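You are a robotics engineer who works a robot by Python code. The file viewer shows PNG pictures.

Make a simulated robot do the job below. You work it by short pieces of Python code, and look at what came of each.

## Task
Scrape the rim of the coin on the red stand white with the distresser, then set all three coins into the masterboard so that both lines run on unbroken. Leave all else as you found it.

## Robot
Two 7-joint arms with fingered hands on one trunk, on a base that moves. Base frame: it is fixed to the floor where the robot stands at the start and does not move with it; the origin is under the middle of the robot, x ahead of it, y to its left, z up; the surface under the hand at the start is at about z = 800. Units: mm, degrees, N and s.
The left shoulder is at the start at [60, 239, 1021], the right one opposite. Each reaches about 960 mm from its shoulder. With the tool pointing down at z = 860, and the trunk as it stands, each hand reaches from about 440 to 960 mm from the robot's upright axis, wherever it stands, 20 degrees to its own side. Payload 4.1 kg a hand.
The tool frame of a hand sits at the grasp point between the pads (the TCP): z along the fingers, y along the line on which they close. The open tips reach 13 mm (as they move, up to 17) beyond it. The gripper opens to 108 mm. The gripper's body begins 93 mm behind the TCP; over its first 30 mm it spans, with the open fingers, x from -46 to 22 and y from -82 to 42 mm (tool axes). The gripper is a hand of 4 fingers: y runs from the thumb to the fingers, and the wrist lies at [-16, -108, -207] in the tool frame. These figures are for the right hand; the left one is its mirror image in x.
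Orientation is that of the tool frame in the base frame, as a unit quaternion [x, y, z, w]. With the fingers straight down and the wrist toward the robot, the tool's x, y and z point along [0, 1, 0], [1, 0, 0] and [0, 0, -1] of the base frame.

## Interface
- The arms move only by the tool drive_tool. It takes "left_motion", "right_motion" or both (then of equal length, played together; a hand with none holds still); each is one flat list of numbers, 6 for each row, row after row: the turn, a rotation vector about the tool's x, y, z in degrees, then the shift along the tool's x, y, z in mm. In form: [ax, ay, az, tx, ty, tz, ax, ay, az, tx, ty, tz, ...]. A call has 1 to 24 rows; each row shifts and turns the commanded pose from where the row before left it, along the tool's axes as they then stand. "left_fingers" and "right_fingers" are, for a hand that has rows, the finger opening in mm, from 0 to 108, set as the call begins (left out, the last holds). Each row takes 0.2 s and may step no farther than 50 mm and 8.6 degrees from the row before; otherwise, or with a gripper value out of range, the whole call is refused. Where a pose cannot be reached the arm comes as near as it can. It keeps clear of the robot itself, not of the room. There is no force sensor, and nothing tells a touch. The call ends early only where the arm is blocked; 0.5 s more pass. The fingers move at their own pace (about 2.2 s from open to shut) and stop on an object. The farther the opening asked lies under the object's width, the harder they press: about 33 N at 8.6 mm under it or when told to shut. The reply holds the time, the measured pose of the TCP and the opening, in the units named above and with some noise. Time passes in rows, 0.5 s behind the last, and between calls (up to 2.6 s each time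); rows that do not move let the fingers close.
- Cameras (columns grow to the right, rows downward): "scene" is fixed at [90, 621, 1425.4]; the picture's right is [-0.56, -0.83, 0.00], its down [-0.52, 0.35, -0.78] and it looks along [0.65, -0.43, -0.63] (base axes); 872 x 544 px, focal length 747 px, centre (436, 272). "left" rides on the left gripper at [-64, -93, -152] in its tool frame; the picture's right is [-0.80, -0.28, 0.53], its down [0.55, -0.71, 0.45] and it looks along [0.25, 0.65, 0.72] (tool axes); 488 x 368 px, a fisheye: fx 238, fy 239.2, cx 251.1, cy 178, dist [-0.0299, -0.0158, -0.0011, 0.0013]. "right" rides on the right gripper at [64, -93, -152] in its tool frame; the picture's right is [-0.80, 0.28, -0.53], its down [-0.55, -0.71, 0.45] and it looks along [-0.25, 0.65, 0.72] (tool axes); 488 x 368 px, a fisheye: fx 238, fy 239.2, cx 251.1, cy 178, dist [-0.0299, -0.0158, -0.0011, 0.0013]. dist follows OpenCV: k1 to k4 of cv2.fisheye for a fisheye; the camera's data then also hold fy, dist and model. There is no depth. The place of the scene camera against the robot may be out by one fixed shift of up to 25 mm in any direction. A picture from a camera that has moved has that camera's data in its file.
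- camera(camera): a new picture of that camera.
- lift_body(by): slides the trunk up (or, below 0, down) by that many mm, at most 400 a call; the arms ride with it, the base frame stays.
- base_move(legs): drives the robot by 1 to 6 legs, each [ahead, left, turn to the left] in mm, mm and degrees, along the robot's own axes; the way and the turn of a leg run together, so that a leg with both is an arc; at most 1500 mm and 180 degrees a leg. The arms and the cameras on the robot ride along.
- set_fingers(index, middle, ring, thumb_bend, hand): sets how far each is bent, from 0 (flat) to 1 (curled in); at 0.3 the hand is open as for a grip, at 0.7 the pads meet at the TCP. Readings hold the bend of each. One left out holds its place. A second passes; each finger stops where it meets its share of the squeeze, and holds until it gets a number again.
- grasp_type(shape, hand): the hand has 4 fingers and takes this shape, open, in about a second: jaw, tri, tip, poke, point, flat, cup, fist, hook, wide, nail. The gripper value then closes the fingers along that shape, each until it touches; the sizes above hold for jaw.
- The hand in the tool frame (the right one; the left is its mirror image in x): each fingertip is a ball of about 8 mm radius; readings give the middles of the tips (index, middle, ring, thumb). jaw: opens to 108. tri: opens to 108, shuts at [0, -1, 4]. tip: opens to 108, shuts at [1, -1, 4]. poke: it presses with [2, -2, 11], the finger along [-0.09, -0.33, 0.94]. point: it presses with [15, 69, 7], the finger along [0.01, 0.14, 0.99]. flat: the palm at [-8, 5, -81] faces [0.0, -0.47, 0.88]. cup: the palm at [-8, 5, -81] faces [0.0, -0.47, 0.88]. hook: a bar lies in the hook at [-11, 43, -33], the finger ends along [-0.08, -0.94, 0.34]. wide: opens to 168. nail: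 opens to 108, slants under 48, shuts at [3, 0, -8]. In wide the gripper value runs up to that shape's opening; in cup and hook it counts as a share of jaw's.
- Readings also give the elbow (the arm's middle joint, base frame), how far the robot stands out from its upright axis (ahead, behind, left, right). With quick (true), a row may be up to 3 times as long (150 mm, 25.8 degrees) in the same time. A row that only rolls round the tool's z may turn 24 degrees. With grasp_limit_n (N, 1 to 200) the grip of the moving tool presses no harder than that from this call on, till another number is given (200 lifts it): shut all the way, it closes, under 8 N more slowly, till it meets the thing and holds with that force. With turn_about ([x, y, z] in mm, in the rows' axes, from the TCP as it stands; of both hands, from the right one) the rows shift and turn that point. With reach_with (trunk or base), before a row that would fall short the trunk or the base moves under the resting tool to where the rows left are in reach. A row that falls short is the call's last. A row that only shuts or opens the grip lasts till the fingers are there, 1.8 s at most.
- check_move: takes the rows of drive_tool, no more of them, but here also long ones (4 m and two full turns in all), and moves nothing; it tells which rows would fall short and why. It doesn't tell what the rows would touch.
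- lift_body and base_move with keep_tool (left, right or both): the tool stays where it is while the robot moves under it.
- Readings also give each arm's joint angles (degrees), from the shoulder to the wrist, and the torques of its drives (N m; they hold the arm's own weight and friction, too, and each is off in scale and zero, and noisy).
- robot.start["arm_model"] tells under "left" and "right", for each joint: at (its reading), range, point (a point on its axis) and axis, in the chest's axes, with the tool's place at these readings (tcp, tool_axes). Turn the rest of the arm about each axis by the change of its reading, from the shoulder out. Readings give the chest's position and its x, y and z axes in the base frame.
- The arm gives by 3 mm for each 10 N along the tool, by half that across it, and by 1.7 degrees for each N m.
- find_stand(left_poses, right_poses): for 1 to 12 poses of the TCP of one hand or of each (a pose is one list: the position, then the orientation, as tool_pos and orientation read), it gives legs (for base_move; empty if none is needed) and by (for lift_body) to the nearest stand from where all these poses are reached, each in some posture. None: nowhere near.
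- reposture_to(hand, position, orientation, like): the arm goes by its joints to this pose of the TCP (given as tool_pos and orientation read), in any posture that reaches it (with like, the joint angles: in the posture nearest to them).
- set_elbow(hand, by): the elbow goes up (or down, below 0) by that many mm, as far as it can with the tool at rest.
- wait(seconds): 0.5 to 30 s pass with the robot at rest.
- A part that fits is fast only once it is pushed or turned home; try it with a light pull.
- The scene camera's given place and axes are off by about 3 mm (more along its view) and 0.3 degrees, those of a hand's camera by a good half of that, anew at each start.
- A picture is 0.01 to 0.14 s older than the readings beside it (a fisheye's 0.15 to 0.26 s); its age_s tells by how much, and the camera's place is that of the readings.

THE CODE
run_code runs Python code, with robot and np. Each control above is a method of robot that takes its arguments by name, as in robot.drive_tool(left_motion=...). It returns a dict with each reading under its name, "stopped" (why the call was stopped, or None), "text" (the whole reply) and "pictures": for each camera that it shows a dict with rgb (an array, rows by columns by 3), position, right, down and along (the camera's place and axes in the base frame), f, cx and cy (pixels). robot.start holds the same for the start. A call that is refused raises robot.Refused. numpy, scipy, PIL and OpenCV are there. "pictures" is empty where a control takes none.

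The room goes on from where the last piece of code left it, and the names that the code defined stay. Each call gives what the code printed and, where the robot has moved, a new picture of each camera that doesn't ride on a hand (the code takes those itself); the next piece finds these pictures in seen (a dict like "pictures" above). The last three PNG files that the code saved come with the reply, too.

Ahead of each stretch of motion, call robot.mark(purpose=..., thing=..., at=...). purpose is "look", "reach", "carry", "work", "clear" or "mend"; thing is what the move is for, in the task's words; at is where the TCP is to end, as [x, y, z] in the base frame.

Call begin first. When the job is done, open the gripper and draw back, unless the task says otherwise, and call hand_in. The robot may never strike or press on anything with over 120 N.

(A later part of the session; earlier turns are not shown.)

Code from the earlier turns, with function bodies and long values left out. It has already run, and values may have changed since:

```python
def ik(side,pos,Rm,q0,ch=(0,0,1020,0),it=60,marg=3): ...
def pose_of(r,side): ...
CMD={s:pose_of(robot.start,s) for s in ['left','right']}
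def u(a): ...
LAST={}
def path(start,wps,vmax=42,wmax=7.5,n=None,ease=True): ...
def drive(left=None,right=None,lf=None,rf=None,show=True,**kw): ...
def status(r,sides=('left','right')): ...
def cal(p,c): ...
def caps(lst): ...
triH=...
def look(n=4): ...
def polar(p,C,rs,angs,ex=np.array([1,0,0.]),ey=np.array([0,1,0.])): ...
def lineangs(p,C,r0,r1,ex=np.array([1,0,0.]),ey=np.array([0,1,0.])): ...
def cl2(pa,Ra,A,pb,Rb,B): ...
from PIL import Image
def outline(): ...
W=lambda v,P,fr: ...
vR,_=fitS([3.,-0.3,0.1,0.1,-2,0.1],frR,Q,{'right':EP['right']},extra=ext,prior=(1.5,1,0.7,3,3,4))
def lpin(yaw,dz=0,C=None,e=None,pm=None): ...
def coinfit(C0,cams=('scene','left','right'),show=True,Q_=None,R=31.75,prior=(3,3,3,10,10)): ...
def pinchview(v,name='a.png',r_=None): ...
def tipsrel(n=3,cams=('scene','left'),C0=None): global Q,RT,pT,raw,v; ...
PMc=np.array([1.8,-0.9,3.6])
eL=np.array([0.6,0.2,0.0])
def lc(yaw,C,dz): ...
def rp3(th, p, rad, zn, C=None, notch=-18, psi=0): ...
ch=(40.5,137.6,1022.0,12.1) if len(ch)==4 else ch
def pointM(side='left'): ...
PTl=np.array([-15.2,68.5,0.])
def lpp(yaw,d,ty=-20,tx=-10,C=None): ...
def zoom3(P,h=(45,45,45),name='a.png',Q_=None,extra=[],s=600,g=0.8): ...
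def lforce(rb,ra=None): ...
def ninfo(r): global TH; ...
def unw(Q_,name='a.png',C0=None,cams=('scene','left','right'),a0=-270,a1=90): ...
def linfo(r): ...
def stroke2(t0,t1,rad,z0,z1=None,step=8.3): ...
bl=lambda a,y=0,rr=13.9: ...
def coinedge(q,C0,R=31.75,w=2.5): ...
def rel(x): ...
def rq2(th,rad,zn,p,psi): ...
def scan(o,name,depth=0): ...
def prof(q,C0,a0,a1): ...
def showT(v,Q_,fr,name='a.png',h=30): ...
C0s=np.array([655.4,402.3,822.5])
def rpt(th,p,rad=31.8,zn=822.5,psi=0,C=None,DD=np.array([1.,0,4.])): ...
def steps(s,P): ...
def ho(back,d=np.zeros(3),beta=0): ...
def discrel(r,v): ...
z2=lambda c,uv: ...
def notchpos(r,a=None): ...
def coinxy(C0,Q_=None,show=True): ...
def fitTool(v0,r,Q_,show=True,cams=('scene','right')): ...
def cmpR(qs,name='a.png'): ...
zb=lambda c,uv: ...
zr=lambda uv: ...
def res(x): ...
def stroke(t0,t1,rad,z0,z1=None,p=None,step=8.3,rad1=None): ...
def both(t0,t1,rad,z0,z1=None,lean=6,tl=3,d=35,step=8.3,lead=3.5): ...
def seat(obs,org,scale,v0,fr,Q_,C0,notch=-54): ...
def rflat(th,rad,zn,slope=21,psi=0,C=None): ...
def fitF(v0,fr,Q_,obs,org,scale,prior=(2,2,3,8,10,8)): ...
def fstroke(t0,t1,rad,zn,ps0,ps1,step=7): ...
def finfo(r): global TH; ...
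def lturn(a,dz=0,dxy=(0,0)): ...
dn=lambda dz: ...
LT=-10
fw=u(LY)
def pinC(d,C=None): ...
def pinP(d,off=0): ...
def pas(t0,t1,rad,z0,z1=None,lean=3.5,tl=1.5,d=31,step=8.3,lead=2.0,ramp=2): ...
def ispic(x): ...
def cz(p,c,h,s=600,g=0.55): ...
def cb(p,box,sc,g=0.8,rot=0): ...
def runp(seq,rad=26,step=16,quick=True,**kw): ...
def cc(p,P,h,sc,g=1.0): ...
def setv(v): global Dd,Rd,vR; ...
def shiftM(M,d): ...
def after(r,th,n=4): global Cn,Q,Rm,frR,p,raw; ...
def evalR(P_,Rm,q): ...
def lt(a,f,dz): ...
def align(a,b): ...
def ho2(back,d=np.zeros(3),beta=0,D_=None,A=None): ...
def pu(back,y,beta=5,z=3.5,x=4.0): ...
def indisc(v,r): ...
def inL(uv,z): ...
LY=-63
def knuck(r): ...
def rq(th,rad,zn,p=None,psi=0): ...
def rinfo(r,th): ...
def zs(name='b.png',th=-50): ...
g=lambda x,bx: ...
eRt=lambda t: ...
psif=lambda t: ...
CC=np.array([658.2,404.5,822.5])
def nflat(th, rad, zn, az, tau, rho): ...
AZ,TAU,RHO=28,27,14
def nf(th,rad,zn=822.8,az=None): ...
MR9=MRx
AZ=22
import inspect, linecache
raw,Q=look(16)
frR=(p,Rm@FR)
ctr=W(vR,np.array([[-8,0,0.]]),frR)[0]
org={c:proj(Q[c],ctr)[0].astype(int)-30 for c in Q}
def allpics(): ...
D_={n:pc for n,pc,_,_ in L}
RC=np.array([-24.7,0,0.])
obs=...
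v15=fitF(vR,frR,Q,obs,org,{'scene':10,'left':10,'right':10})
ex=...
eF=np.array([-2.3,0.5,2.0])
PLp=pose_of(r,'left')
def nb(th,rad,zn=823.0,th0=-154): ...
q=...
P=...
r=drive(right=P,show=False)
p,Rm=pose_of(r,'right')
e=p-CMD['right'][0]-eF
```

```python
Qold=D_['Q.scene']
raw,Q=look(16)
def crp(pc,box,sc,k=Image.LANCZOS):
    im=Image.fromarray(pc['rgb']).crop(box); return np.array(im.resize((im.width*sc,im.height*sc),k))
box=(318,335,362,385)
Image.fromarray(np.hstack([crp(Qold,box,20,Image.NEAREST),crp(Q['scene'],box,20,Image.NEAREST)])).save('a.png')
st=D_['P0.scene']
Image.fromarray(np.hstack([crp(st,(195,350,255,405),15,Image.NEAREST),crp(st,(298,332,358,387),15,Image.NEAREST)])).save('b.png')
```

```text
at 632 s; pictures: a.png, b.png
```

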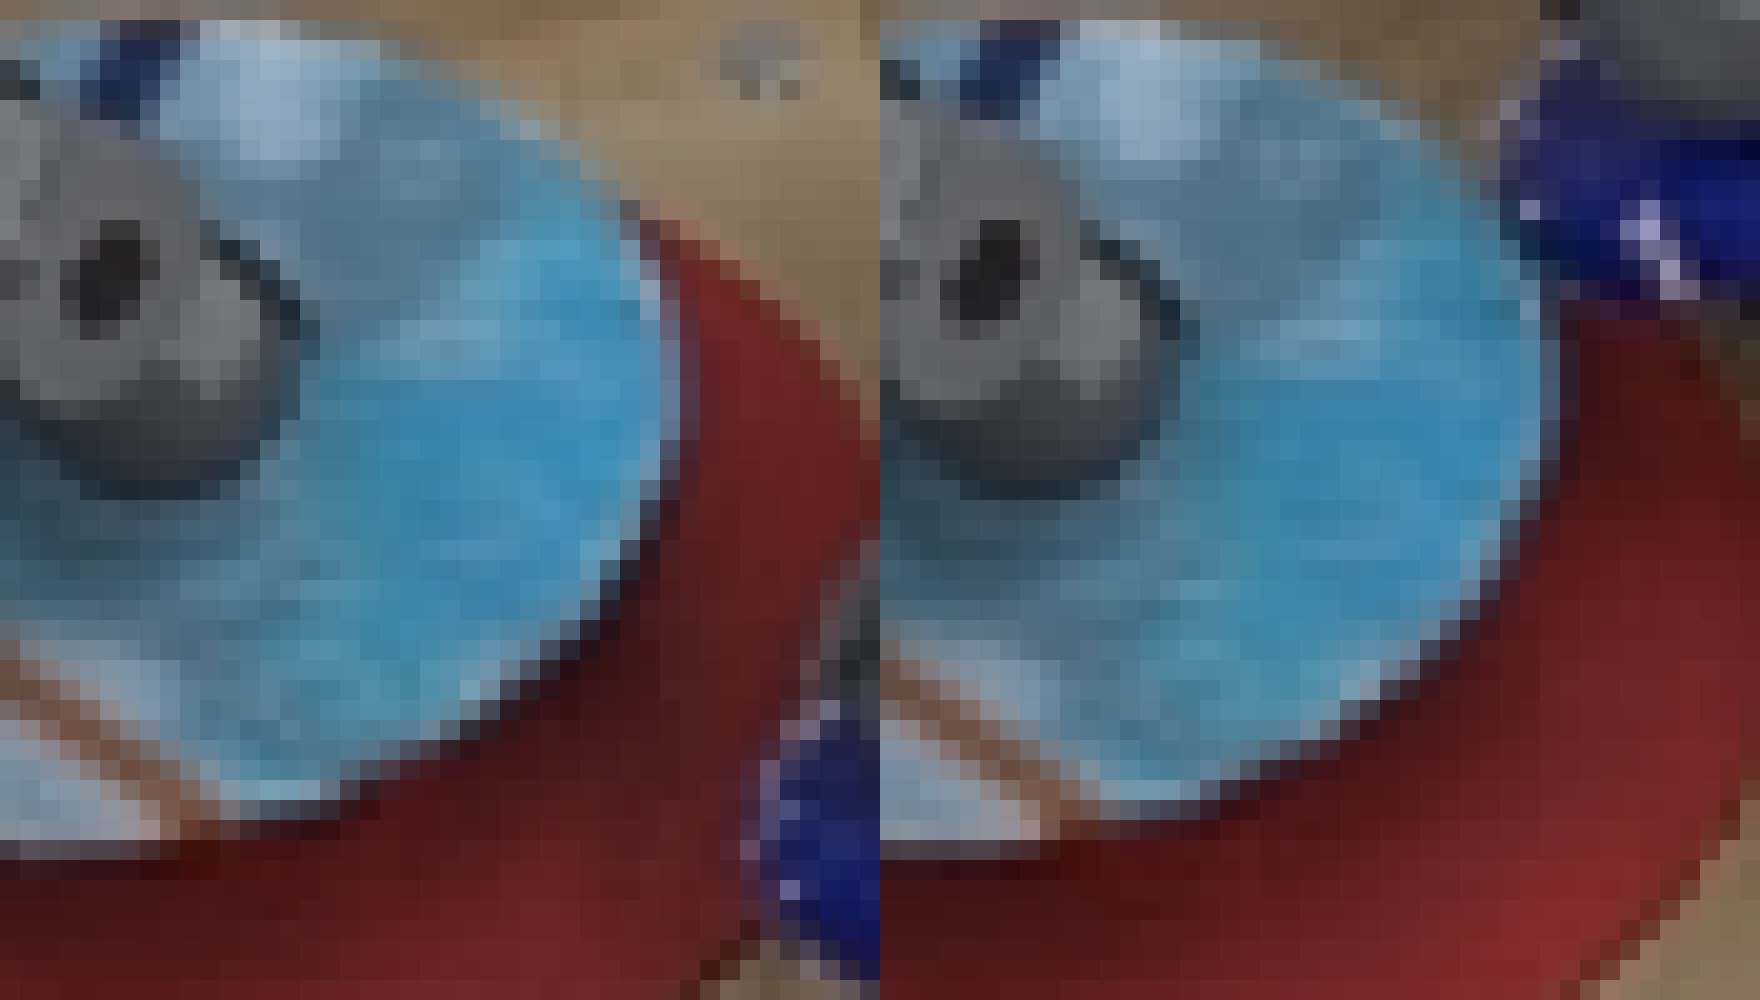

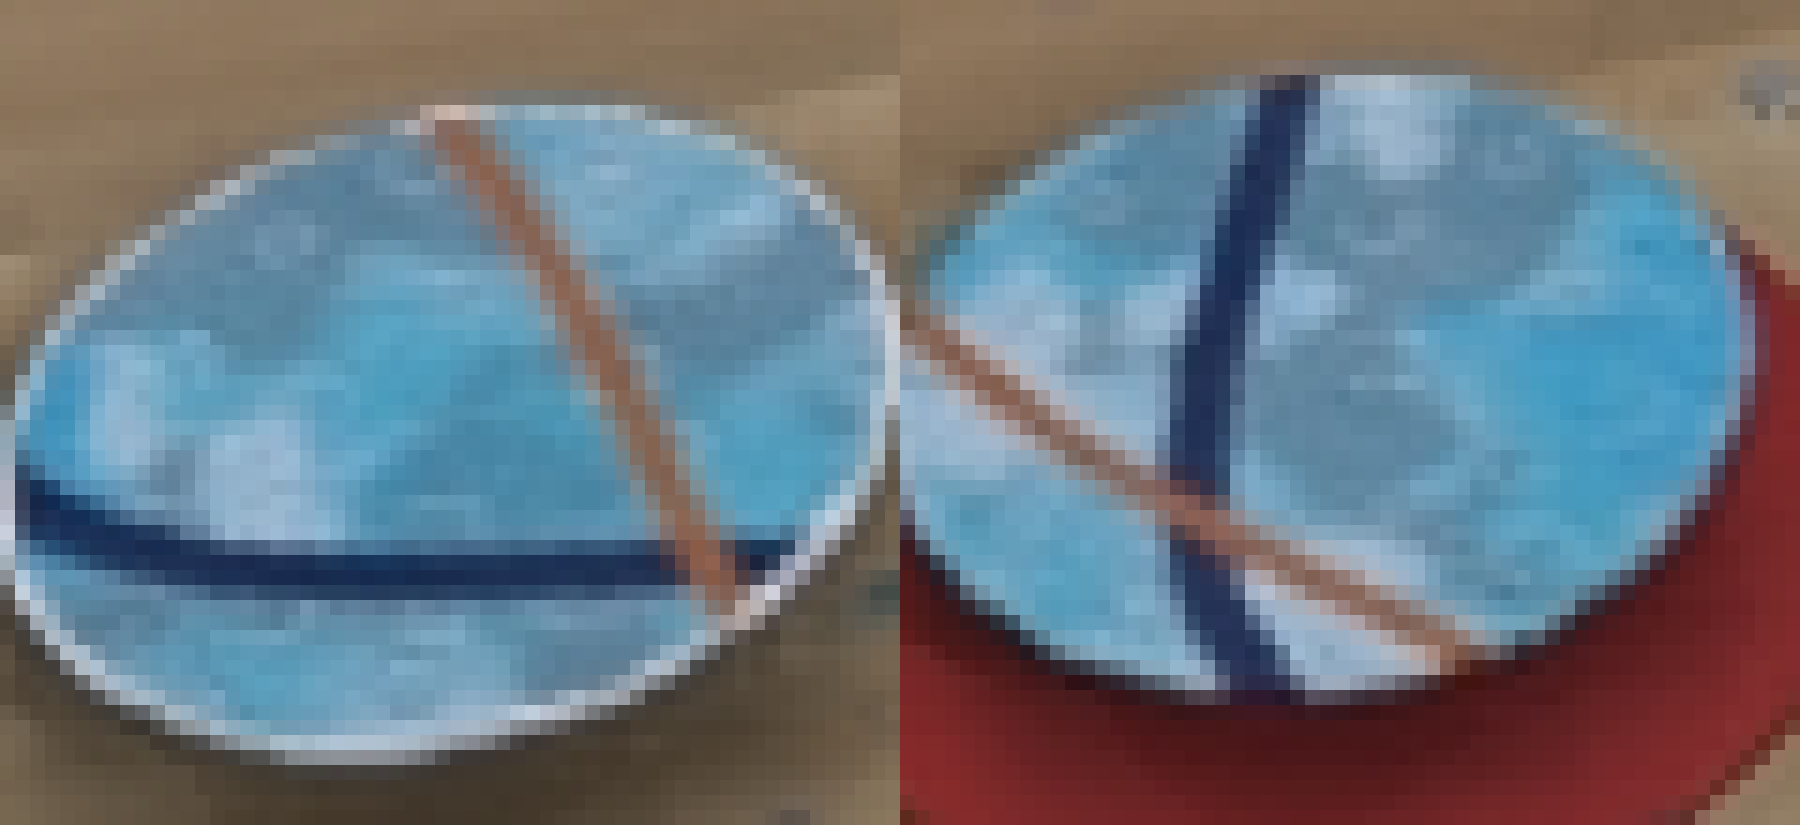

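```python
S_=cal(D_['P0.scene'],'scene') if 'Sc' not in D_ else D_['Sc']
def prof(pc,C,a0,a1):
    v=coinfit(np.r_[C[:2],823.5],('scene',),show=False,Q_={'scene':pc},prior=(3,3,0.01,0.01,0.01))
    rs=np.arange(26,37,0.5); im=polar(pc,v[:3],rs,np.arange(a0,a1,0.5),np.array([1.,0,0]),np.array([0,1.,0]))
    return v[:2].round(1),im.mean(0), lineangs(pc,v[:3],27,30)
np.set_printoptions(linewidth=220)
for nm,pc,C,a in (('start',S_,C0s,(-175,-150)),('626',Qold,CC,(-175,-150)),('now',Q['scene'],CC,(-175,-150)),('M',S_,np.array([688,507.3]),(-200,-175)),
                  ('start',S_,C0s,(-150,-115)),('626',Qold,CC,(-150,-115)),('now',Q['scene'],CC,(-150,-115)),('M',S_,np.array([688,507.3]),(-145,-115))):
    c,m,la=prof(pc,np.array(C),*a); print(nm,a,c,la); print('  R',m[:,0].round().astype(int)); print('  G',m[:,1].round().astype(int))
```

```text
start (-175, -150) [658.2 403.4] {'navy': [-21.4, 141.4], 'orange': [51.1, 167.7]}
  R [ 81  83  85  87  89  91  93  97 102 106 106  99  87  73  63  63  69  77  84  88  91  93]
  G [152 153 154 155 155 156 156 157 157 153 144 125  98  70  46  32  27  27  28  29  29  30]
626 (-175, -150) [658.5 404.4] {'navy': [-30.1, -16.4, 7.1, 26.2, 65.6, 99.0, 130.9], 'orange': [6.1, 41.4, 158.2]}
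  R [65 66 68 72 75 78 82 88 94 99 97 86 69 53 45 45 50 56 61 64 66 67]
  G [135 135 135 137 138 139 139 140 140 137 126 104  75  47  28  20  18  19  21  22  22  23]
now (-175, -150) [658.6 404.7] {'navy': [-29.9, -17.2, 6.0, 63.3, 131.5], 'orange': [5.3, 41.2, 158.8]}
  R [ 66  67  69  72  75  78  81  86  94 103 104  95  79  65  58  60  66  72  76  78  80  82]
  G [136 136 136 137 138 139 138 139 140 140 131 109  79  51  32  24  22  23  24  24  25  26]
M (-200, -175) [690.1 508.5] {'navy': [-152.4, 74.6], 'orange': [-159.0, -23.0]}
  R [101 102 104 106 108 113 123 139 155 163 160 142 116  89  71  63  64  67  69  70  70  70]
  G [141 141 141 141 141 143 150 161 172 176 168 146 117  87  66  56  56  58  60  60  60  60]
start (-150, -115) [658.2 403.4] {'navy': [-21.4, 141.4], 'orange': [51.1, 167.7]}
  R [ 71  70  69  68  69  70  73  80  90 101 107 105  97  92  96 105 115 120 123 123 123 123]
  G [153 153 152 151 151 151 151 151 152 150 138 114  83  56  42  38  39  39  40  40  40  40]
626 (-150, -115) [658.5 404.4] {'navy': [-30.1, -16.4, 7.1, 26.2, 65.6, 99.0, 130.9], 'orange': [6.1, 41.4, 158.2]}
  R [66 65 64 63 64 65 69 76 87 95 93 79 66 62 68 78 86 90 92 93 94 94]
  G [142 142 141 141 141 141 141 143 145 141 123  91  58  37  29  30  31  32  32  32  32  32]
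now (-150, -115) [658.6 404.7] {'navy': [-29.9, -17.2, 6.0, 63.3, 131.5], 'orange': [5.3, 41.2, 158.8]}
  R [64 63 62 61 61 62 66 73 83 88 84 73 61 56 59 66 72 76 78 79 80 81]
  G [137 137 137 136 135 135 135 138 139 132 113  84  55  34  23  21  22  23  23  24  24  24]
M (-145, -115) [690.1 508.5] {'navy': [-152.4, 74.6], 'orange': [-159.0, -23.0]}
  R [ 84  84  85  86  89  93 101 114 133 155 170 166 141 115 102 104 111 117 119 120 121 122]
  G [154 154 153 152 151 151 153 159 170 184 190 176 143 110  92  90  95  99 100 101 101 102]
at 632 s; pictures: none, as the robot has not moved
```

```python
r=LAST['r']; pl,Rl=pose_of(r,'left')
for n,t in zip(('index','middle','ring','thumb'),r['left_fingertips']):
    w=pl+Rl@np.array(t); d=w-CC; print(n,w.round(1),'r %.1f az %.0f'%(np.hypot(*d[:2]),np.degrees(np.arctan2(d[1],d[0]))))
print(Rl.round(2))
print(PMc,eL,PTl,fw,LY,LT)
```

```text
index [656.4 402.2 826.8] r 2.9 az -127
middle [644.3 498.4 860.1] r 94.9 az 98
ring [657.7 510.5 862.3] r 106.0 az 90
thumb [644.6 443.3 843.8] r 41.1 az 109
[[ 0.9  0.5 -0. ]
 [ 0.4 -0.8 -0.3]
 [-0.2  0.3 -0.9]]
[ 1.8 -0.9  3.6] [0.6 0.2 0. ] [-15.2  68.5   0. ] [ 0.5 -0.9  0. ] -63 -10
at 632 s; pictures: none, as the robot has not moved
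```

```python
codes={}
for i in range(1,400):
    ls=linecache.getlines('code%d'%i)
    if ls: codes[i]=''.join(ls)
print(len(codes),max(codes))
import re
for i,s in codes.items():
    for l in s.split('\n'):
        if ('grasp_type' in l or 'grasp_limit_n' in l or 'robot.mark' in l) and i<200: print(i,l.strip()[:170])
```

```text
399 399
10 robot.mark(purpose='reach',thing='distresser',at=[562,336,808])
10 r=robot.grasp_type(shape='tip',hand='left'); print(r['text'])
15 robot.mark(purpose='reach',thing='distresser',at=[float(x) for x in (pinch-RP@off).round()])
19 robot.mark(purpose='reach',thing='distresser',at=[float(x) for x in tgt.round()])
21 r=drive(left=[(tgt,RP)],lf=0,grasp_limit_n=22)
22 robot.mark(purpose='mend',thing='distresser',at=[563,337,845])
22 r=robot.grasp_type(shape='nail',hand='left'); status(r,['left'])
26 robot.mark(purpose='reach',thing='distresser',at=[float(x) for x in tgt.round()])
30 r=drive(left=[(tgt,RP)]*6,lf=0,grasp_limit_n=6)
31 robot.mark(purpose='carry',thing='distresser',at=[558,335,840])
31 r=drive(left=[(p0+[0,0,dz],RP) for dz in (0.5,1.5,6,14,22,30,38)],lf=0,grasp_limit_n=18)
36 robot.mark(purpose='carry',thing='distresser',at=[560,570,890])
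39 robot.mark(purpose='reach',thing='coin on the red stand',at=[656,402,828])
39 r=robot.grasp_type(shape='tri',hand='right'); status(r,['right'])
44 r=drive(right=[(g,toolR(Y0))]*5,rf=50,grasp_limit_n=15)
46 robot.mark(purpose='carry',thing='distresser',at=[float(x) for x in plS.round()])
50 robot.mark(purpose='mend',thing='coin on the red stand',at=[float(x) for x in (g+eR).round()])
50 r=robot.grasp_type(shape='tip',hand='right')
51 r=drive(right=[(g,RG)]*5,rf=56,grasp_limit_n=3)
52 r=drive(right=pr,rf=56,grasp_limit_n=3)
53 r=drive(right=pr,rf=56,grasp_limit_n=3)
58 robot.mark(purpose='reach',thing='coin on the red stand',at=[float(x) for x in pp[0].round()])
58 r=robot.grasp_type(shape='point',hand='right'); LAST['r']=r; status(r,['right'])
61 robot.mark(purpose='mend',thing='distresser',at=[float(x) for x in tgt.round()])
63 r=drive(left=[(p0,RGp)]*5,lf=0,grasp_limit_n=7)
63 r=drive(left=[(p0+[0,0,dz],RGp) for dz in (0,1,7,18,28,33)],lf=0,grasp_limit_n=18)
65 robot.mark(purpose='reach',thing='coin on the red stand',at=[float(x) for x in pp[0].round()])
65 robot.mark(purpose='work',thing='coin on the red stand',at=[float(x) for x in pp[0].round()])
67 robot.mark(purpose='work',thing='rim of the coin on the red stand',at=[float(x) for x in sweepc([5],-1.3)[0][0].round()])
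74 robot.mark(purpose='work',thing='rim of the coin on the red stand, scraped with the distresser',at=P[-1][0].round().tolist())
79 robot.mark(purpose='work',thing='rim of the coin on the red stand, scraped with the distresser',at=lp(22,-2.5,14,7)[0].round().tolist())
93 robot.mark(purpose='work',thing='rim of the coin on the red stand, scraped with the distresser',at=tgt[0].round().tolist())
105 robot.mark(purpose='mend',thing='distresser, rolled in the pinch',at=tgt[0].tolist())
111 robot.mark(purpose='work',thing='rim of the coin on the red stand, scraped with the distresser',at=tgt[0].round().tolist())
128 robot.mark(purpose='mend',thing='distresser, to be gripped anew on its flat faces',at=L1[0].round().tolist())
128 r=robot.grasp_type(shape='tip',hand='right'); LAST['r']=r; status(r)
130 robot.mark(purpose='mend',thing='distresser, fallen between plank and frame',at=tgt[0].round().tolist())
130 r=drive(left=PL_,right=PR_,lf=70,grasp_limit_n=6)
134 robot.mark(purpose='mend',thing='coin on the red stand, back to the middle',at=P1[-1][0].round().tolist())
136 robot.mark(purpose='mend',thing='distresser, out of the gap onto the table',at=P[-1][0].round().tolist())
151 robot.mark(purpose='reach',thing='distresser',at=PICKp.round(1).tolist())
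154 r=drive(left=[(g,RP)]*5,lf=0,grasp_limit_n=5); print(force('left',r0,r))
155 robot.mark(purpose='carry',thing='distresser',at=[590,345,885])
159 robot.mark(purpose='reach',thing='distresser',at=hopose(*Lh)[0].round(1).tolist())
159 r=robot.grasp_type(shape='tri',hand='right'); LAST['r']=r
166 r=drive(right=[g_],grasp_limit_n=20)
166 r=drive(right=[g_]*5,rf=0,grasp_limit_n=20); status(r,['left'])
167 robot.mark(purpose='carry',thing='distresser',at=rpose(-110,35,rad=60,z=832)[0].round(1).tolist())
170 r=robot.grasp_type(shape='tip',hand='left'); LAST['r']=r
170 r=drive(PL_,PR_,lf=22,grasp_limit_n=200)
177 robot.mark(purpose='mend',thing='distresser',at=G[0].round(1).tolist())
177 r=drive(right=PR_,grasp_limit_n=16)
181 robot.mark(purpose='mend',thing='distresser',at=RW2[0].tolist())
183 robot.mark(purpose='mend',thing='distresser',at=gP.round(1).tolist())
183 r=robot.grasp_type(shape='nail',hand='left'); LAST['r']=r
186 r=drive(left=[(g,RP)]*6,lf=0,grasp_limit_n=5); print(force('left',r0,r))
187 robot.mark(purpose='mend',thing='distresser',at=hopose(*Lh)[0].round(1).tolist())
189 r=drive(right=[g_]*7,rf=0,grasp_limit_n=14); status(r,['left'])
191 robot.mark(purpose='carry',thing='distresser',at=Rg[0].round(1).tolist())
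191 r=robot.grasp_type(shape='tip',hand='left'); LAST['r']=r
193 robot.mark(purpose='work',thing='coin on the red stand',at=lp2(-55,4)[0].round(1).tolist())
193 r=drive(left=[lp2(-55,-5),lp2(-55,-1.5),lp2(-55,1.5),lp2(-55,4.5)],grasp_limit_n=16); status(r,['right'])
195 robot.mark(purpose='work',thing='rim of the coin on the red stand',at=rp2(45,823.6)[0].round(1).tolist())
at 632 s; pictures: none, as the robot has not moved
```

```python
for i in range(400,1001):
    ls=linecache.getlines('code%d'%i)
    if ls: codes[i]=''.join(ls)
print(len(codes),max(codes))
for i,s in codes.items():
    for l in s.split('\n'):
        if ('grasp_type' in l or 'grasp_limit_n' in l or 'robot.mark' in l) and 200<=i<max(codes)-2: print(i,l.strip()[:150])
```

```text
t=[CC[0],CC[1],826])
210 r=drive(left=[lpin(-136,11),lpin(-136,4),lpin(-136,0)],lf=72,grasp_limit_n=4)
211 r=drive(left=[lpin(-136,-0.3)]*7,lf=54,grasp_limit_n=5)
211 robot.mark(purpose='work',thing='rim of the coin on the red stand',at=lpin(-136,4,CS)[0].round(1).tolist())
214 robot.mark(purpose='mend',thing='coin on the red stand',at=CMD['left'][0].round(1).tolist())
215 r=drive(left=[G]*2,lf=69,grasp_limit_n=3)
216 r=drive(left=[G]*6,lf=57,grasp_limit_n=3); tipsrel(); pinchview(v)
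217 robot.mark(purpose='work',thing='rim of the coin on the red stand',at=lc(-138,CS,5)[0].round(1).tolist())
221 robot.mark(purpose='carry',thing='coin on the red stand',at=PL_[-1][0].round(1).tolist())
227 robot.mark(purpose='mend',thing='distresser',at=[float(x) for x in PL_[-1][0]])
230 robot.mark(purpose='look',thing='distresser',at=[float(x) for x in goal[0]])
237 robot.mark(purpose='reach',thing='coin on the red stand',at=[float(x) for x in gl[0]])
237 r=robot.grasp_type(shape='point',hand='left'); LAST['r']=r; print(r['left_fingertips'],r['left_bend'])
239 robot.mark(purpose='work',thing='coin on the red stand',at=[float(x) for x in g[0]])
239 r=drive([lpp(LY,d,LT) for d in (-7,-3,-0.5,2,4.5,7)],None,grasp_limit_n=200)
240 robot.mark(purpose='work',thing='rim of the coin on the red stand',at=[float(x) for x in g[0]])
256 robot.mark(purpose='mend',thing='distresser',at=[float(x) for x in rq(-118,44,829,30)[0]])
261 robot.mark(purpose='mend',thing='distresser',at=[float(x) for x in Lh[0]])
261 r=robot.grasp_type(shape='nail',hand='left'); LAST['r']=r
262 r=robot.grasp_type(shape='nail',hand='left'); LAST['r']=r
264 r=drive([CMD['left']]*3,None,lf=0,grasp_limit_n=6)
267 r=robot.grasp_type(shape='tip',hand='right'); LAST['r']=r; print(r['right_fingertips'],r['left_gripper_width'])
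268 robot.mark(purpose='mend',thing='distresser',at=[float(x) for x in Pg])
269 r=drive(None,[(Pg+Rg@np.array([0.5,0.8,0.5]),Rg)]*2,rf=0,grasp_limit_n=16); print(r['left_gripper_width'])
269 r=drive(None,[CMD['right']]*3,rf=0,grasp_limit_n=24)
270 r=drive(None,[CMD['right']]*2,rf=0,grasp_limit_n=31,show=False); print(r['right_gripper_width'],r['right_fingertips'])
273 robot.mark(purpose='reach',thing='coin on the red stand',at=[float(x) for x in gl[0]])
273 r=robot.grasp_type(shape='point',hand='left'); LAST['r']=r
274 robot.mark(purpose='mend',thing='coin on the red stand',at=[float(x) for x in lpp(LY,8,LT,C=A0+dv)[0]])
274 r=drive(P,None,grasp_limit_n=200,show=False); linfo(r); print(r['left_fingertips'][0])
275 robot.mark(purpose='work',thing='rim of the coin on the red stand',at=[float(x) for x in g[0]])
286 robot.mark(purpose='work',thing='rim of the coin on the red stand',at=[float(x) for x in g[0]])
289 robot.mark(purpose='clear',thing='coin on the red stand',at=[float(x) for x in lpp(LY,-25,LT,C=Cpin)[0]])
290 r=drive([lpp(LY,12,LT,C=Cpin+fw*k) for k in (1.5,3.5,5)],None,grasp_limit_n=1,show=False); linfo(r); print(r['left_fingertips'][0])
293 robot.mark(purpose='reach',thing='coin on the red stand',at=[float(x) for x in lc(LYp,CC,0)[0]])
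293 r=robot.grasp_type(shape='tip',hand='left'); LAST['r']=r
293 r=drive([lc(LYp,CC,z) for z in (32,26,18,12,9)],None,lf=74,grasp_limit_n=4)
295 r=drive([(p1,R0_)]*2,None,lf=55,grasp_limit_n=4)
296 robot.mark(purpose='carry',thing='coin on the red stand',at=[float(x) for x in p1+sh])
296 r=drive([(p1,R1_),(p1+[0,0,1.5],R1_),(p1+[0,0,3.2],R1_),(p1+sh*[0.5,0.5,1],R1_),(p1+sh,R1_)],None,lf=55,grasp_limit_n=6,show=False)
298 robot.mark(purpose='work',thing='rim of the coin on the red stand',at=[float(x) for x in rflat(-107,28,825.5,24)[0]])
300 robot.mark(purpose='carry',thing='coin on the red stand',at=[float(x) for x in PLt[-1][0]])
301 robot.mark(purpose='work',thing='rim of the coin on the red stand',at=[float(x) for x in rq(-66,28,826)[0]])
303 robot.mark(purpose='clear',thing='coin on the red stand',at=[float(x) for x in CMD['left'][0]+[0,0,25]])
305 robot.mark(purpose='reach',thing='coin on the red stand',at=[float(x) for x in gl[0]])
306 r=robot.grasp_type(shape='point',hand='left'); LAST['r']=r; rLfree=r
306 robot.mark(purpose='work',thing='rim of the coin on the red stand',at=[float(x) for x in rq(-62,30,823)[0]])
306 r=drive(PL,None,grasp_limit_n=200,show=False); linfo(r)
316 robot.mark(purpose='work',thing='rim of the coin on the red stand',at=rq(-181,26,823,psi=psif(-181))[0].round().tolist())
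319 robot.mark(purpose='work',thing='rim of the coin on the red stand',at=R_[-1][0].round().tolist())
329 robot.mark(purpose='work',thing='rim of the coin on the red stand',at=R_[-1][0].round().tolist())
332 robot.mark(purpose='work',thing='rim of the coin on the red stand',at=R_[24][0].round().tolist())
337 robot.mark(purpose='clear',thing='distresser, off the rim of the coin on the red stand',at=Rw_[0].round().tolist())
338 robot.mark(purpose='clear',thing='coin on the red stand',at=Ll[-1][0].round().tolist())
338 r=drive(left=Ll,grasp_limit_n=1); linfo(r)
340 robot.mark(purpose='reach',thing='coin on the red stand',at=lc(YW,Cg,-0.4)[0].round().tolist())
340 r=robot.grasp_type(shape='tip',hand='left'); LAST['r']=r
340 r=drive(left=Ll,lf=76,grasp_limit_n=4)
342 r=drive(left=[CMD['left']]*8,lf=55,grasp_limit_n=4)
343 print(angs[-1],steps('left',Ll)); robot.mark(purpose='work',thing='coin on the red stand, turned to bring fresh rim to the distresser',at=Ll[-1][0].ro
344 robot.mark(purpose='carry',thing='coin on the red stand',at=(pL+[0,0,-3.4]).round().tolist())
350 robot.mark(purpose='mend',thing='distresser, which crept back in the pinch',at=Lh[0].round().tolist())
350 r=drive(left=Ll[:4],grasp_limit_n=200,show=False)
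354 r=drive(right=Rr,grasp_limit_n=2.5); print(discrel(r,vR),r['left_fingertips'],r['left_joint torques'])
355 r=drive(right=Rr,grasp_limit_n=12,show=False); print(r['right_fingertips'])
355 r=drive(right=Rr,grasp_limit_n=31)
359 robot.mark(purpose='reach',thing='coin on the red stand, to hold it down',at=pinP(30)[0].round().tolist())
359 r=robot.grasp_type(shape='point',hand='left'); LAST['r']=r
359 r=drive(left=[pinP(d) for d in (-38,-28,-18,-10,-6)],grasp_limit_n=200); status(r,['right']); linfo(r); rLfree=r; rRfree=r
362 robot.mark(purpose='work',thing='rim of the coin on the red stand',at=Rr[-1][0].round().tolist())
373 robot.mark(purpose='clear',thing='distresser, off the rim of the coin on the red stand',at=Rw_[0].round().tolist())
373 r=drive(left=[pinP(d,1.0*fw) for d in (17,17,16.5,16,15,14,13,12,11,10)],grasp_limit_n=1,show=False); linfo(r); print(r['left_fingertips'][0])
374 robot.mark(purpose='clear',thing='coin on the red stand',at=Ll[-1][0].round().tolist())
375 robot.mark(purpose='reach',thing='coin on the red stand',at=lc(YW,Cg,-0.8)[0].round().tolist())
375 r=robot.grasp_type(shape='tip',hand='left'); LAST['r']=r
375 r=drive(left=[lc(YW,Cg,dz) for dz in (33,28,22,15,9,4,1,-0.8)],lf=75,grasp_limit_n=4)
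376 r=drive(left=[CMD['left']]*6,lf=55,grasp_limit_n=4)
377 robot.mark(purpose='work',thing='coin on the red stand, turned to bring fresh rim to the distresser',at=Ll[-1][0].round().tolist())
378 robot.mark(purpose='carry',thing='coin on the red stand',at=(pL+[0,0,-4]).round().tolist())
379 robot.mark(purpose='reach',thing='coin on the red stand, to hold it down',at=pinP(30)[0].round().tolist())
379 r=robot.grasp_type(shape='point',hand='left'); LAST['r']=r
379 r=drive(left=[pinP(d) for d in (-38,-28,-18,-10,-6)],grasp_limit_n=200); status(r,['right']); linfo(r); rLfree=r; rRfree=r
381 robot.mark(purpose='work',thing='rim of the coin on the red stand',at=Rr[-1][0].round().tolist())
392 robot.mark(purpose='work',thing='rim of the coin on the red stand, with the distresser laid flatter',at=nf(-140,31)[0].round().tolist())
395 robot.mark(purpose="work",thing="scrape the rim of the coin on the red stand with the distresser",at=[float(x) for x in nf(-140,28,824.5)[0].round()])
407 robot.mark(purpose="work",thing="scrape the rim of the coin on the red stand with the distresser",at=[float(x) for x in nb(-168,29)[0].round()])
at 632 s; pictures: none, as the robot has not moved
```

```python
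robot.mark(purpose="work",thing="scrape the rim of the coin on the red stand with the distresser",at=[float(x) for x in nb(-160,27.3)[0].round()])
P=[nb(-118,28.3)]
for k in range(11):
    ts=(-139,-160) if k%2==0 else (-139,-118)
    P+=[nb(t,27.3,823.2) for t in ts]
print(len(P),steps('right',P))
r=drive(right=P,show=False)
status(r,['right'])
p,Rm=pose_of(r,'right'); e=p-CMD['right'][0]-eF; print(e, e@u(-160), e@u(-70))
after(r,-160,4)
```

```text
23 (np.float64(0.0), np.float64(15.8))
t 636.8 stopped None chest [37.5, 135.9, 1019.0]
right [606.6 387.4 831.1] err [-3.5  0.9  1.9] rot [ 0.  -0.1 -0.1] w 1.0 tips [[3.2, 3.6, 3.4], [-9.0, -2.6, -63.1], [-26.4, -4.3, -70.1], [0.2, -13.5, 3.2]] bend [0.71, 1.0, 1.0, 0.67] 
   q [100.2, 31.7, -92.2, 91.6, -90.2, 47.9, 56.7] tau [29.24, 5.39, 6.57, -1.21, 0.49, -0.9, -0.02]
[-1.2  0.4 -0.1] 1.026514855164347 -0.8078860085745007
th -160 err rad -0.9 tan 0.1 z 0.6 notch r 30.4 th -149 z 824.0 wrist [0.49, -0.9, -0.02] tips [[3.2, 3.6, 3.4], [0.2, -13.5, 3.2]]
scene [659.1 404.7] {'navy': [-158.7, -153.0, -30.3, 6.6, 26.9, 131.4], 'orange': [41.2, 158.4]}
left [660.9 403.2] {'navy': [-45.3, 70.7, 131.2], 'orange': [-68.0, -40.3, 44.9, 105.0, 158.2]}
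right [659.  406.7] {'navy': [-31.3, 97.6, 131.1], 'orange': [42.3, 84.1, 157.6]}
[659.1 404.7 822.5]
at 637 s; pictures: scene, a.png, b.png
```

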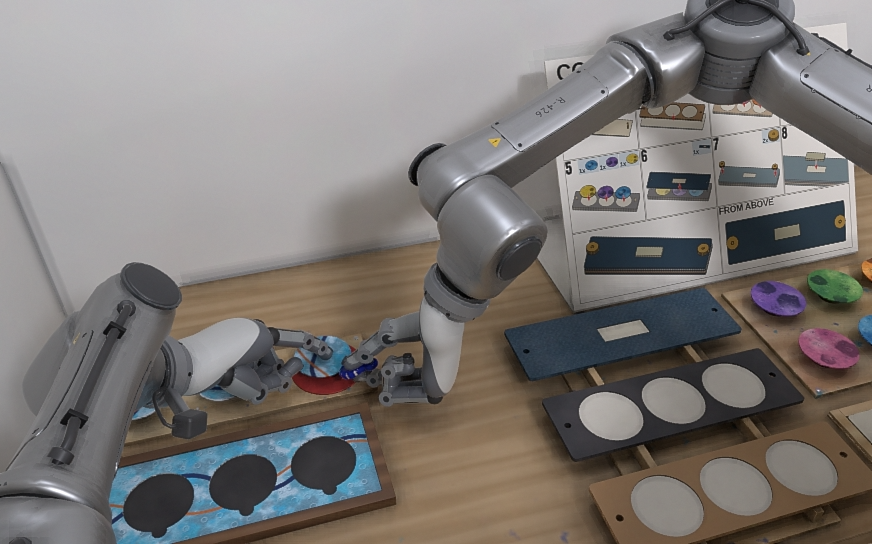

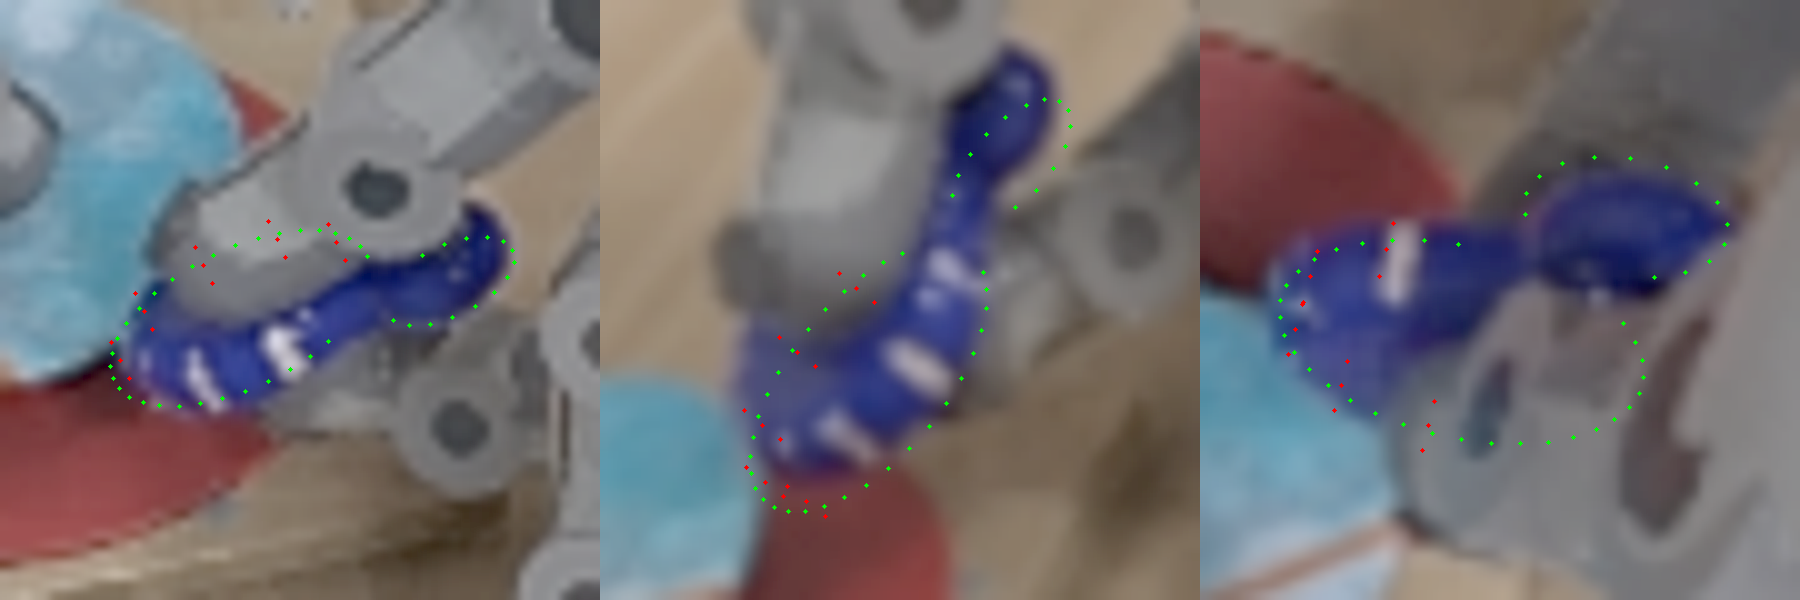

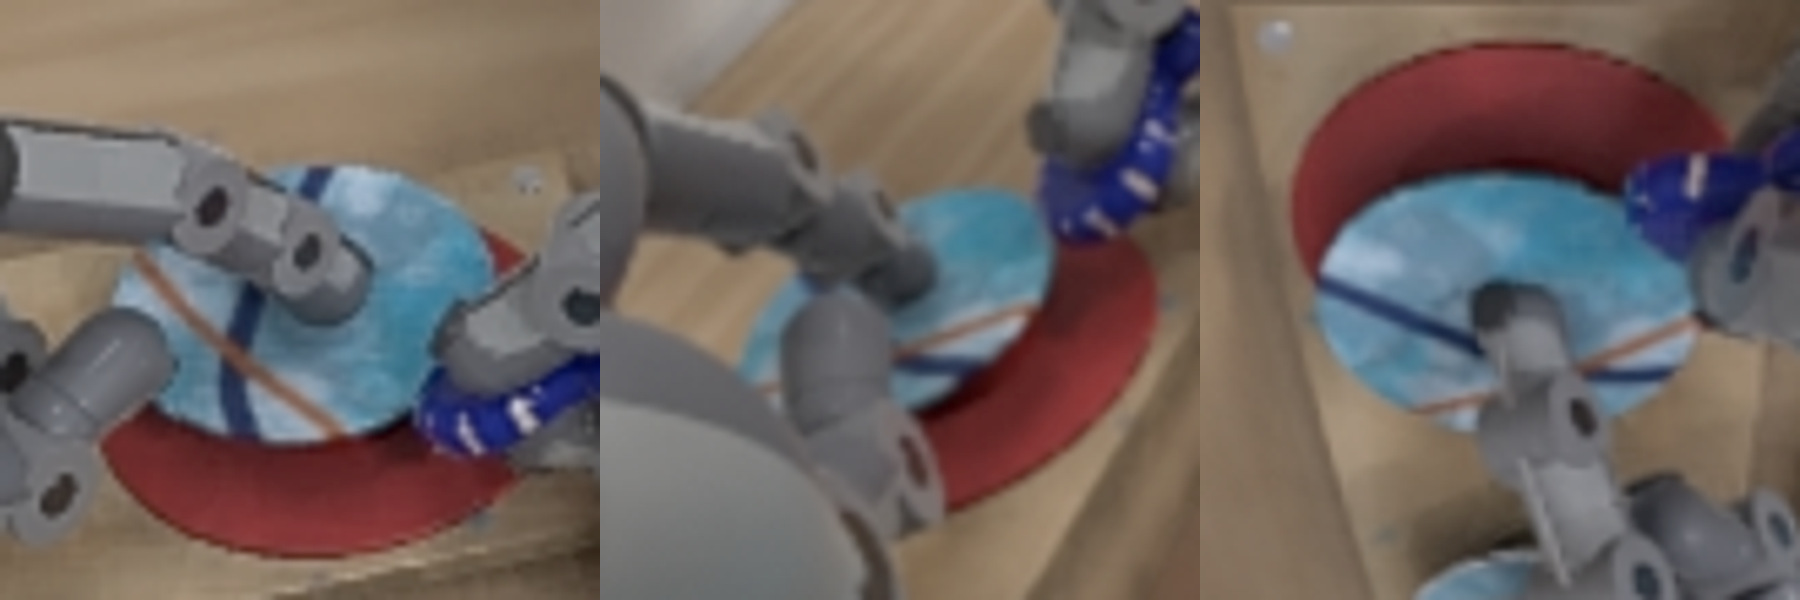

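```python
P=[nb(-160,28.5,822.2)]
for k in range(11):
    ts=(-139,-118) if k%2==0 else (-139,-160)
    P+=[nb(t,25.8+(1.0 if t==-118 else 0.3 if t==-139 else 0),821.9) for t in ts]
P+=[nb(-102,28,822)]
print(len(P),steps('right',P))
r=drive(right=P,show=False)
status(r,['right'])
p,Rm=pose_of(r,'right'); e=p-CMD['right'][0]-eF; print(e, e@u(-102), e@u(-12))
after(r,-102,8)
```

```text
24 (np.float64(0.0), np.float64(16.0))
t 642.0 stopped None chest [37.8, 135.6, 1018.5]
right [638.4 358.2 826. ] err [-2.7 -0.3  0.4] rot [ 0.  -0.1 -0.1] w 1.0 tips [[3.2, 3.6, 3.4], [-9.0, -2.6, -63.1], [-26.4, -4.3, -70.1], [0.2, -13.5, 3.2]] bend [0.71, 1.0, 1.0, 0.67] 
   q [97.7, 36.0, -92.2, 90.9, -88.2, 47.2, 50.0] tau [30.68, 5.55, 7.16, -1.71, 0.44, -1.3, -0.08]
[-0.4 -0.8 -1.6] 0.8407518298760949 -0.25987979063902494
th -102 err rad 1.2 tan 1.1 z -0.9 notch r 45.4 th -83 z 818.9 wrist [0.44, -1.3, -0.08] tips [[3.2, 3.6, 3.4], [0.2, -13.5, 3.2]]
scene [659.3 404.9] {'navy': [-30.4, -16.9, 6.3, 26.2, 65.0, 98.8, 131.5], 'orange': [6.0, 41.4, 158.3]}
left [659.2 406.6] {'navy': [-45.1, 74.4, 132.8], 'orange': [43.8, 159.9]}
right [662.3 403.3] {'navy': [-148.0, -112.5, -99.4, -31.2, 74.4, 88.1, 131.4], 'orange': [-147.7, -111.0, 41.7, 157.6]}
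[659.3 404.9 822.5]
at 642 s; pictures: scene, a.png, b.png
```

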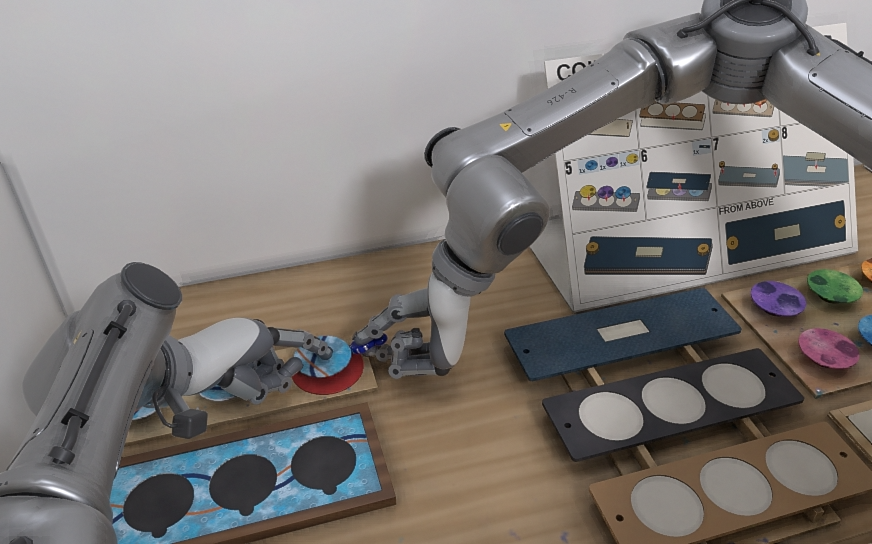

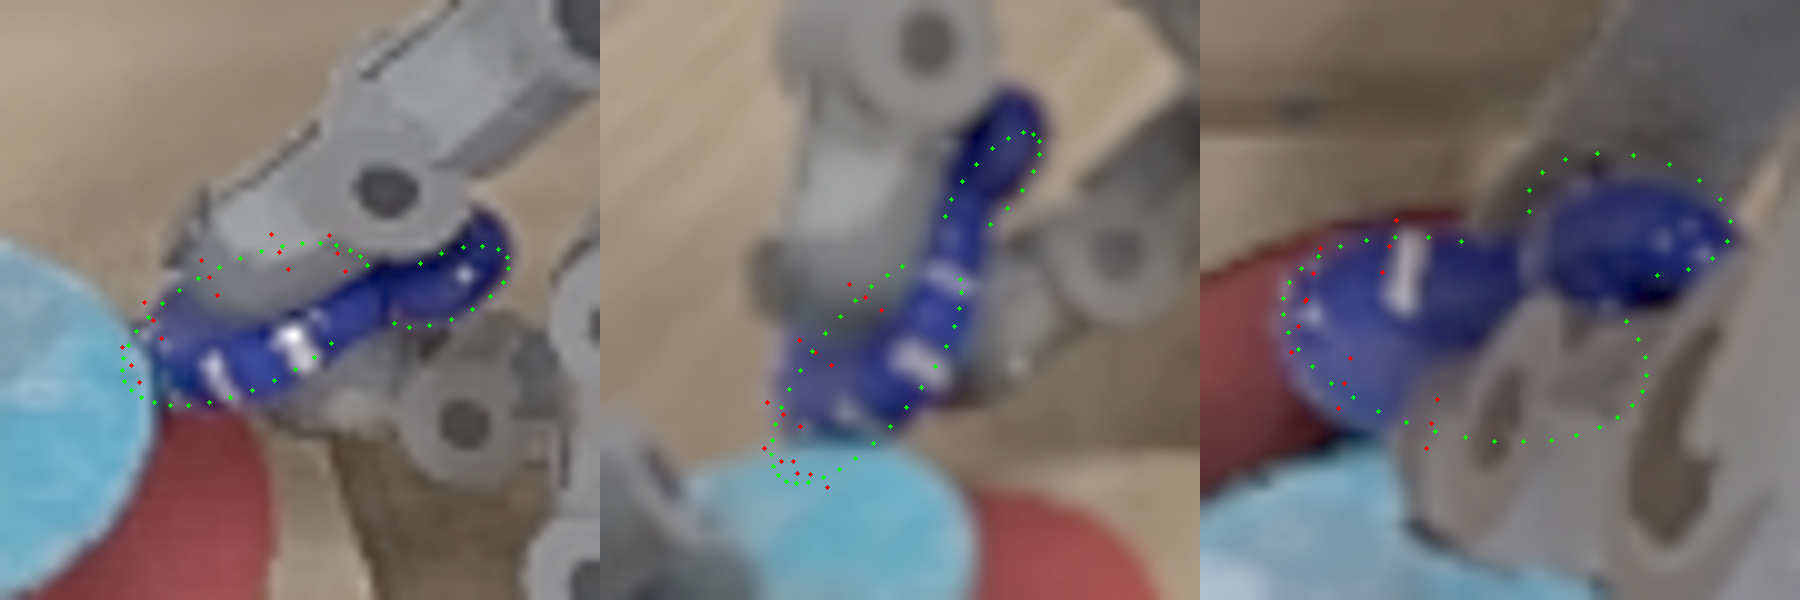

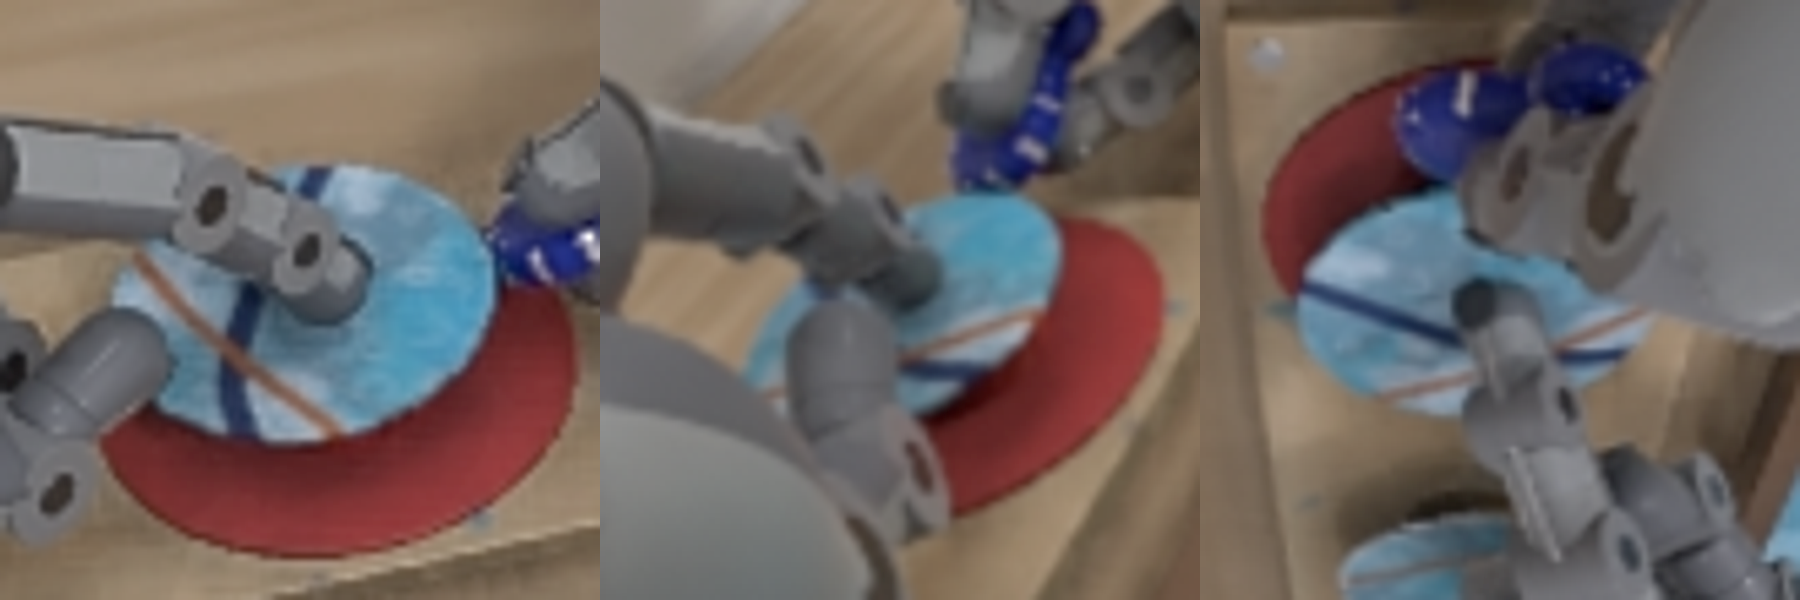

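```python
nT,ST=caps(triH); TRI=(nT,ST*[-1,1,1,1])
Rw_=nb(-140,62,832)
robot.mark(purpose='clear',thing='distresser, off the rim of the coin on the red stand',at=Rw_[0].round().tolist())
Rr=[nb(-103,31,822),nb(-105,36,823),nb(-110,44,826),nb(-118,52,829),nb(-128,58,831),nb(-136,61,832)]+[Rw_]*4
print(steps('right',Rr),evalR(*Rw_,np.array(r['right_joint angles']))[1],cl2(*lc(-50,CC,0),TRI,*nb(-140,29),MR9),cl2(*lc(-50,CC,0),TRI,*nb(-112,29),MR9),cl2(*lc(-50,CC,0),TRI,*nb(-168,29),MR9))
Ll=[CMD['left']]+[pinP(d,0.5*fw) for d in np.linspace(29,17,len(Rr)-1)]
r=drive(Ll,Rr,show=False); linfo(r); print(r['left_fingertips'][0])
r=drive(left=[pinP(d,1.0*fw) for d in (17,17,16.5,16,15,14,13,12,11,10)],grasp_limit_n=1,show=False); linfo(r); print(r['left_fingertips'][0])
raw,Q=look(2); Cn=coinxy(CC); print(Cn)
```

```text
(np.float64(0.0), np.float64(13.9)) e 0 m 45 hh 62.6 index thumb env 13.2 album card 138 wall 484 arms 402 (np.float64(37.4), 'index', 'thumb') (np.float64(20.3), 'index', 'thumb') (np.float64(28.9), 'thumb', 'thumb')
   ball [657.8 402.3 828.7] F [ -3.3   1.3 -20.6] bend 0.29 tcp [638.6 465.  812.9]
[-13.8, 66.0, 1.4]
   ball [655.5 402.  827.1] F [ -2.4   0.7 -11.5] bend 0.3 tcp [637.2 464.5 812.6]
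[-14.5, 65.1, 1.3]
scene [658.9 405.1] {'navy': [10.2, 38.9, 131.6], 'orange': [158.7]}
left [659.7 405.5] {'navy': [-47.4, -19.0, 109.2, 131.5], 'orange': [109.6, 158.7]}
right [660.5 402.6] {'navy': [-30.6, 67.2, 90.0, 130.3], 'orange': [42.8, 74.0, 156.4]}
[659.7 405.1 822.5]
at 647 s; pictures: scene
```

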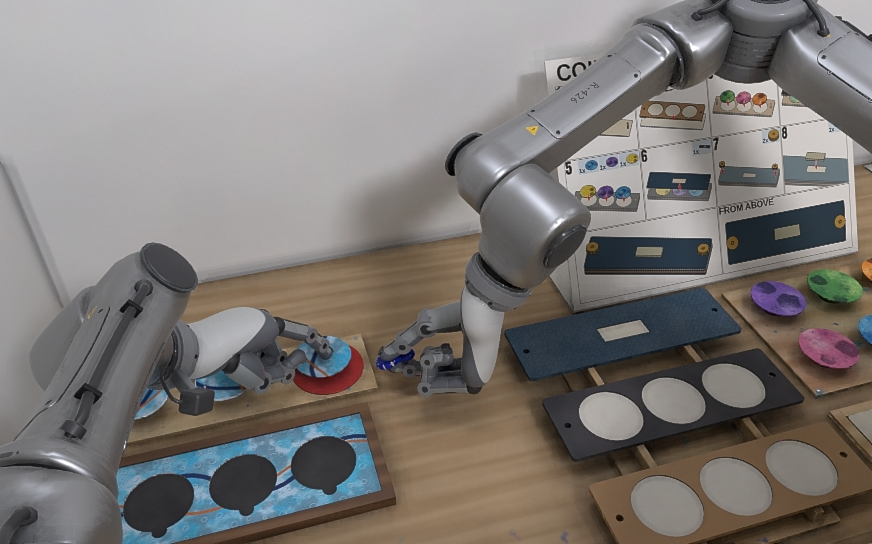

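```python
ds=[9,8,7,6,5,4,3,2,1,0,-1,-3,-7,-14,-24]
Ll=[pinP(d,(1.0+min(3.0,0.4*(i+1)))*fw) for i,d in enumerate(ds)]
YW=-50; Cg=np.array([658.9,404.6,822.5])
robot.mark(purpose='reach',thing='coin on the red stand, to hold it by its rim',at=lc(YW,Cg,0)[0].round().tolist())
Ll+=path(Ll[-1],[lc(YW,Cg,36)],vmax=30)
print(len(Ll),steps('left',Ll))
r=drive(left=Ll,show=False)
r=robot.grasp_type(shape='tri',hand='left'); LAST['r']=r; status(r,['left'])
raw,Q=look(3); Cn=coinxy(CC); print(Cn); zoom3(CC,(60,80,80),'b.png')
```

```text
20 (np.float64(5.6), np.float64(21.1))
t 652.5 stopped None chest [41.3, 136.2, 1019.1]
left [657.6 400.4 862.4] err [ 0.2 -2.2  0.3] rot [ 0.  -0.1 -0. ] w 102.4 tips [[-10.0, 61.9, 2.7], [10.2, 56.4, 5.3], [26.8, -8.2, -60.1], [6.7, -59.4, 3.0]] bend [0.3, 0.33, 0.95, 0.31] 
   q [108.3, 61.4, -108.4, 106.6, 117.1, -28.3, -10.0] tau [22.54, 4.97, 11.24, -3.29, -0.64, 0.72, 0.14]
scene [658.4 401.9] {'navy': [-30.6, 96.1, 131.1], 'orange': [157.8]}
left [658.8 401.8] {'navy': [-30.8, 95.5, 130.6], 'orange': [96.9, 157.3]}
right [659.7 399.8] {'navy': [-30.6, 130.7], 'orange': [42.7, 156.9]}
[658.8 401.8 822.5]
at 653 s; pictures: scene, b.png
```

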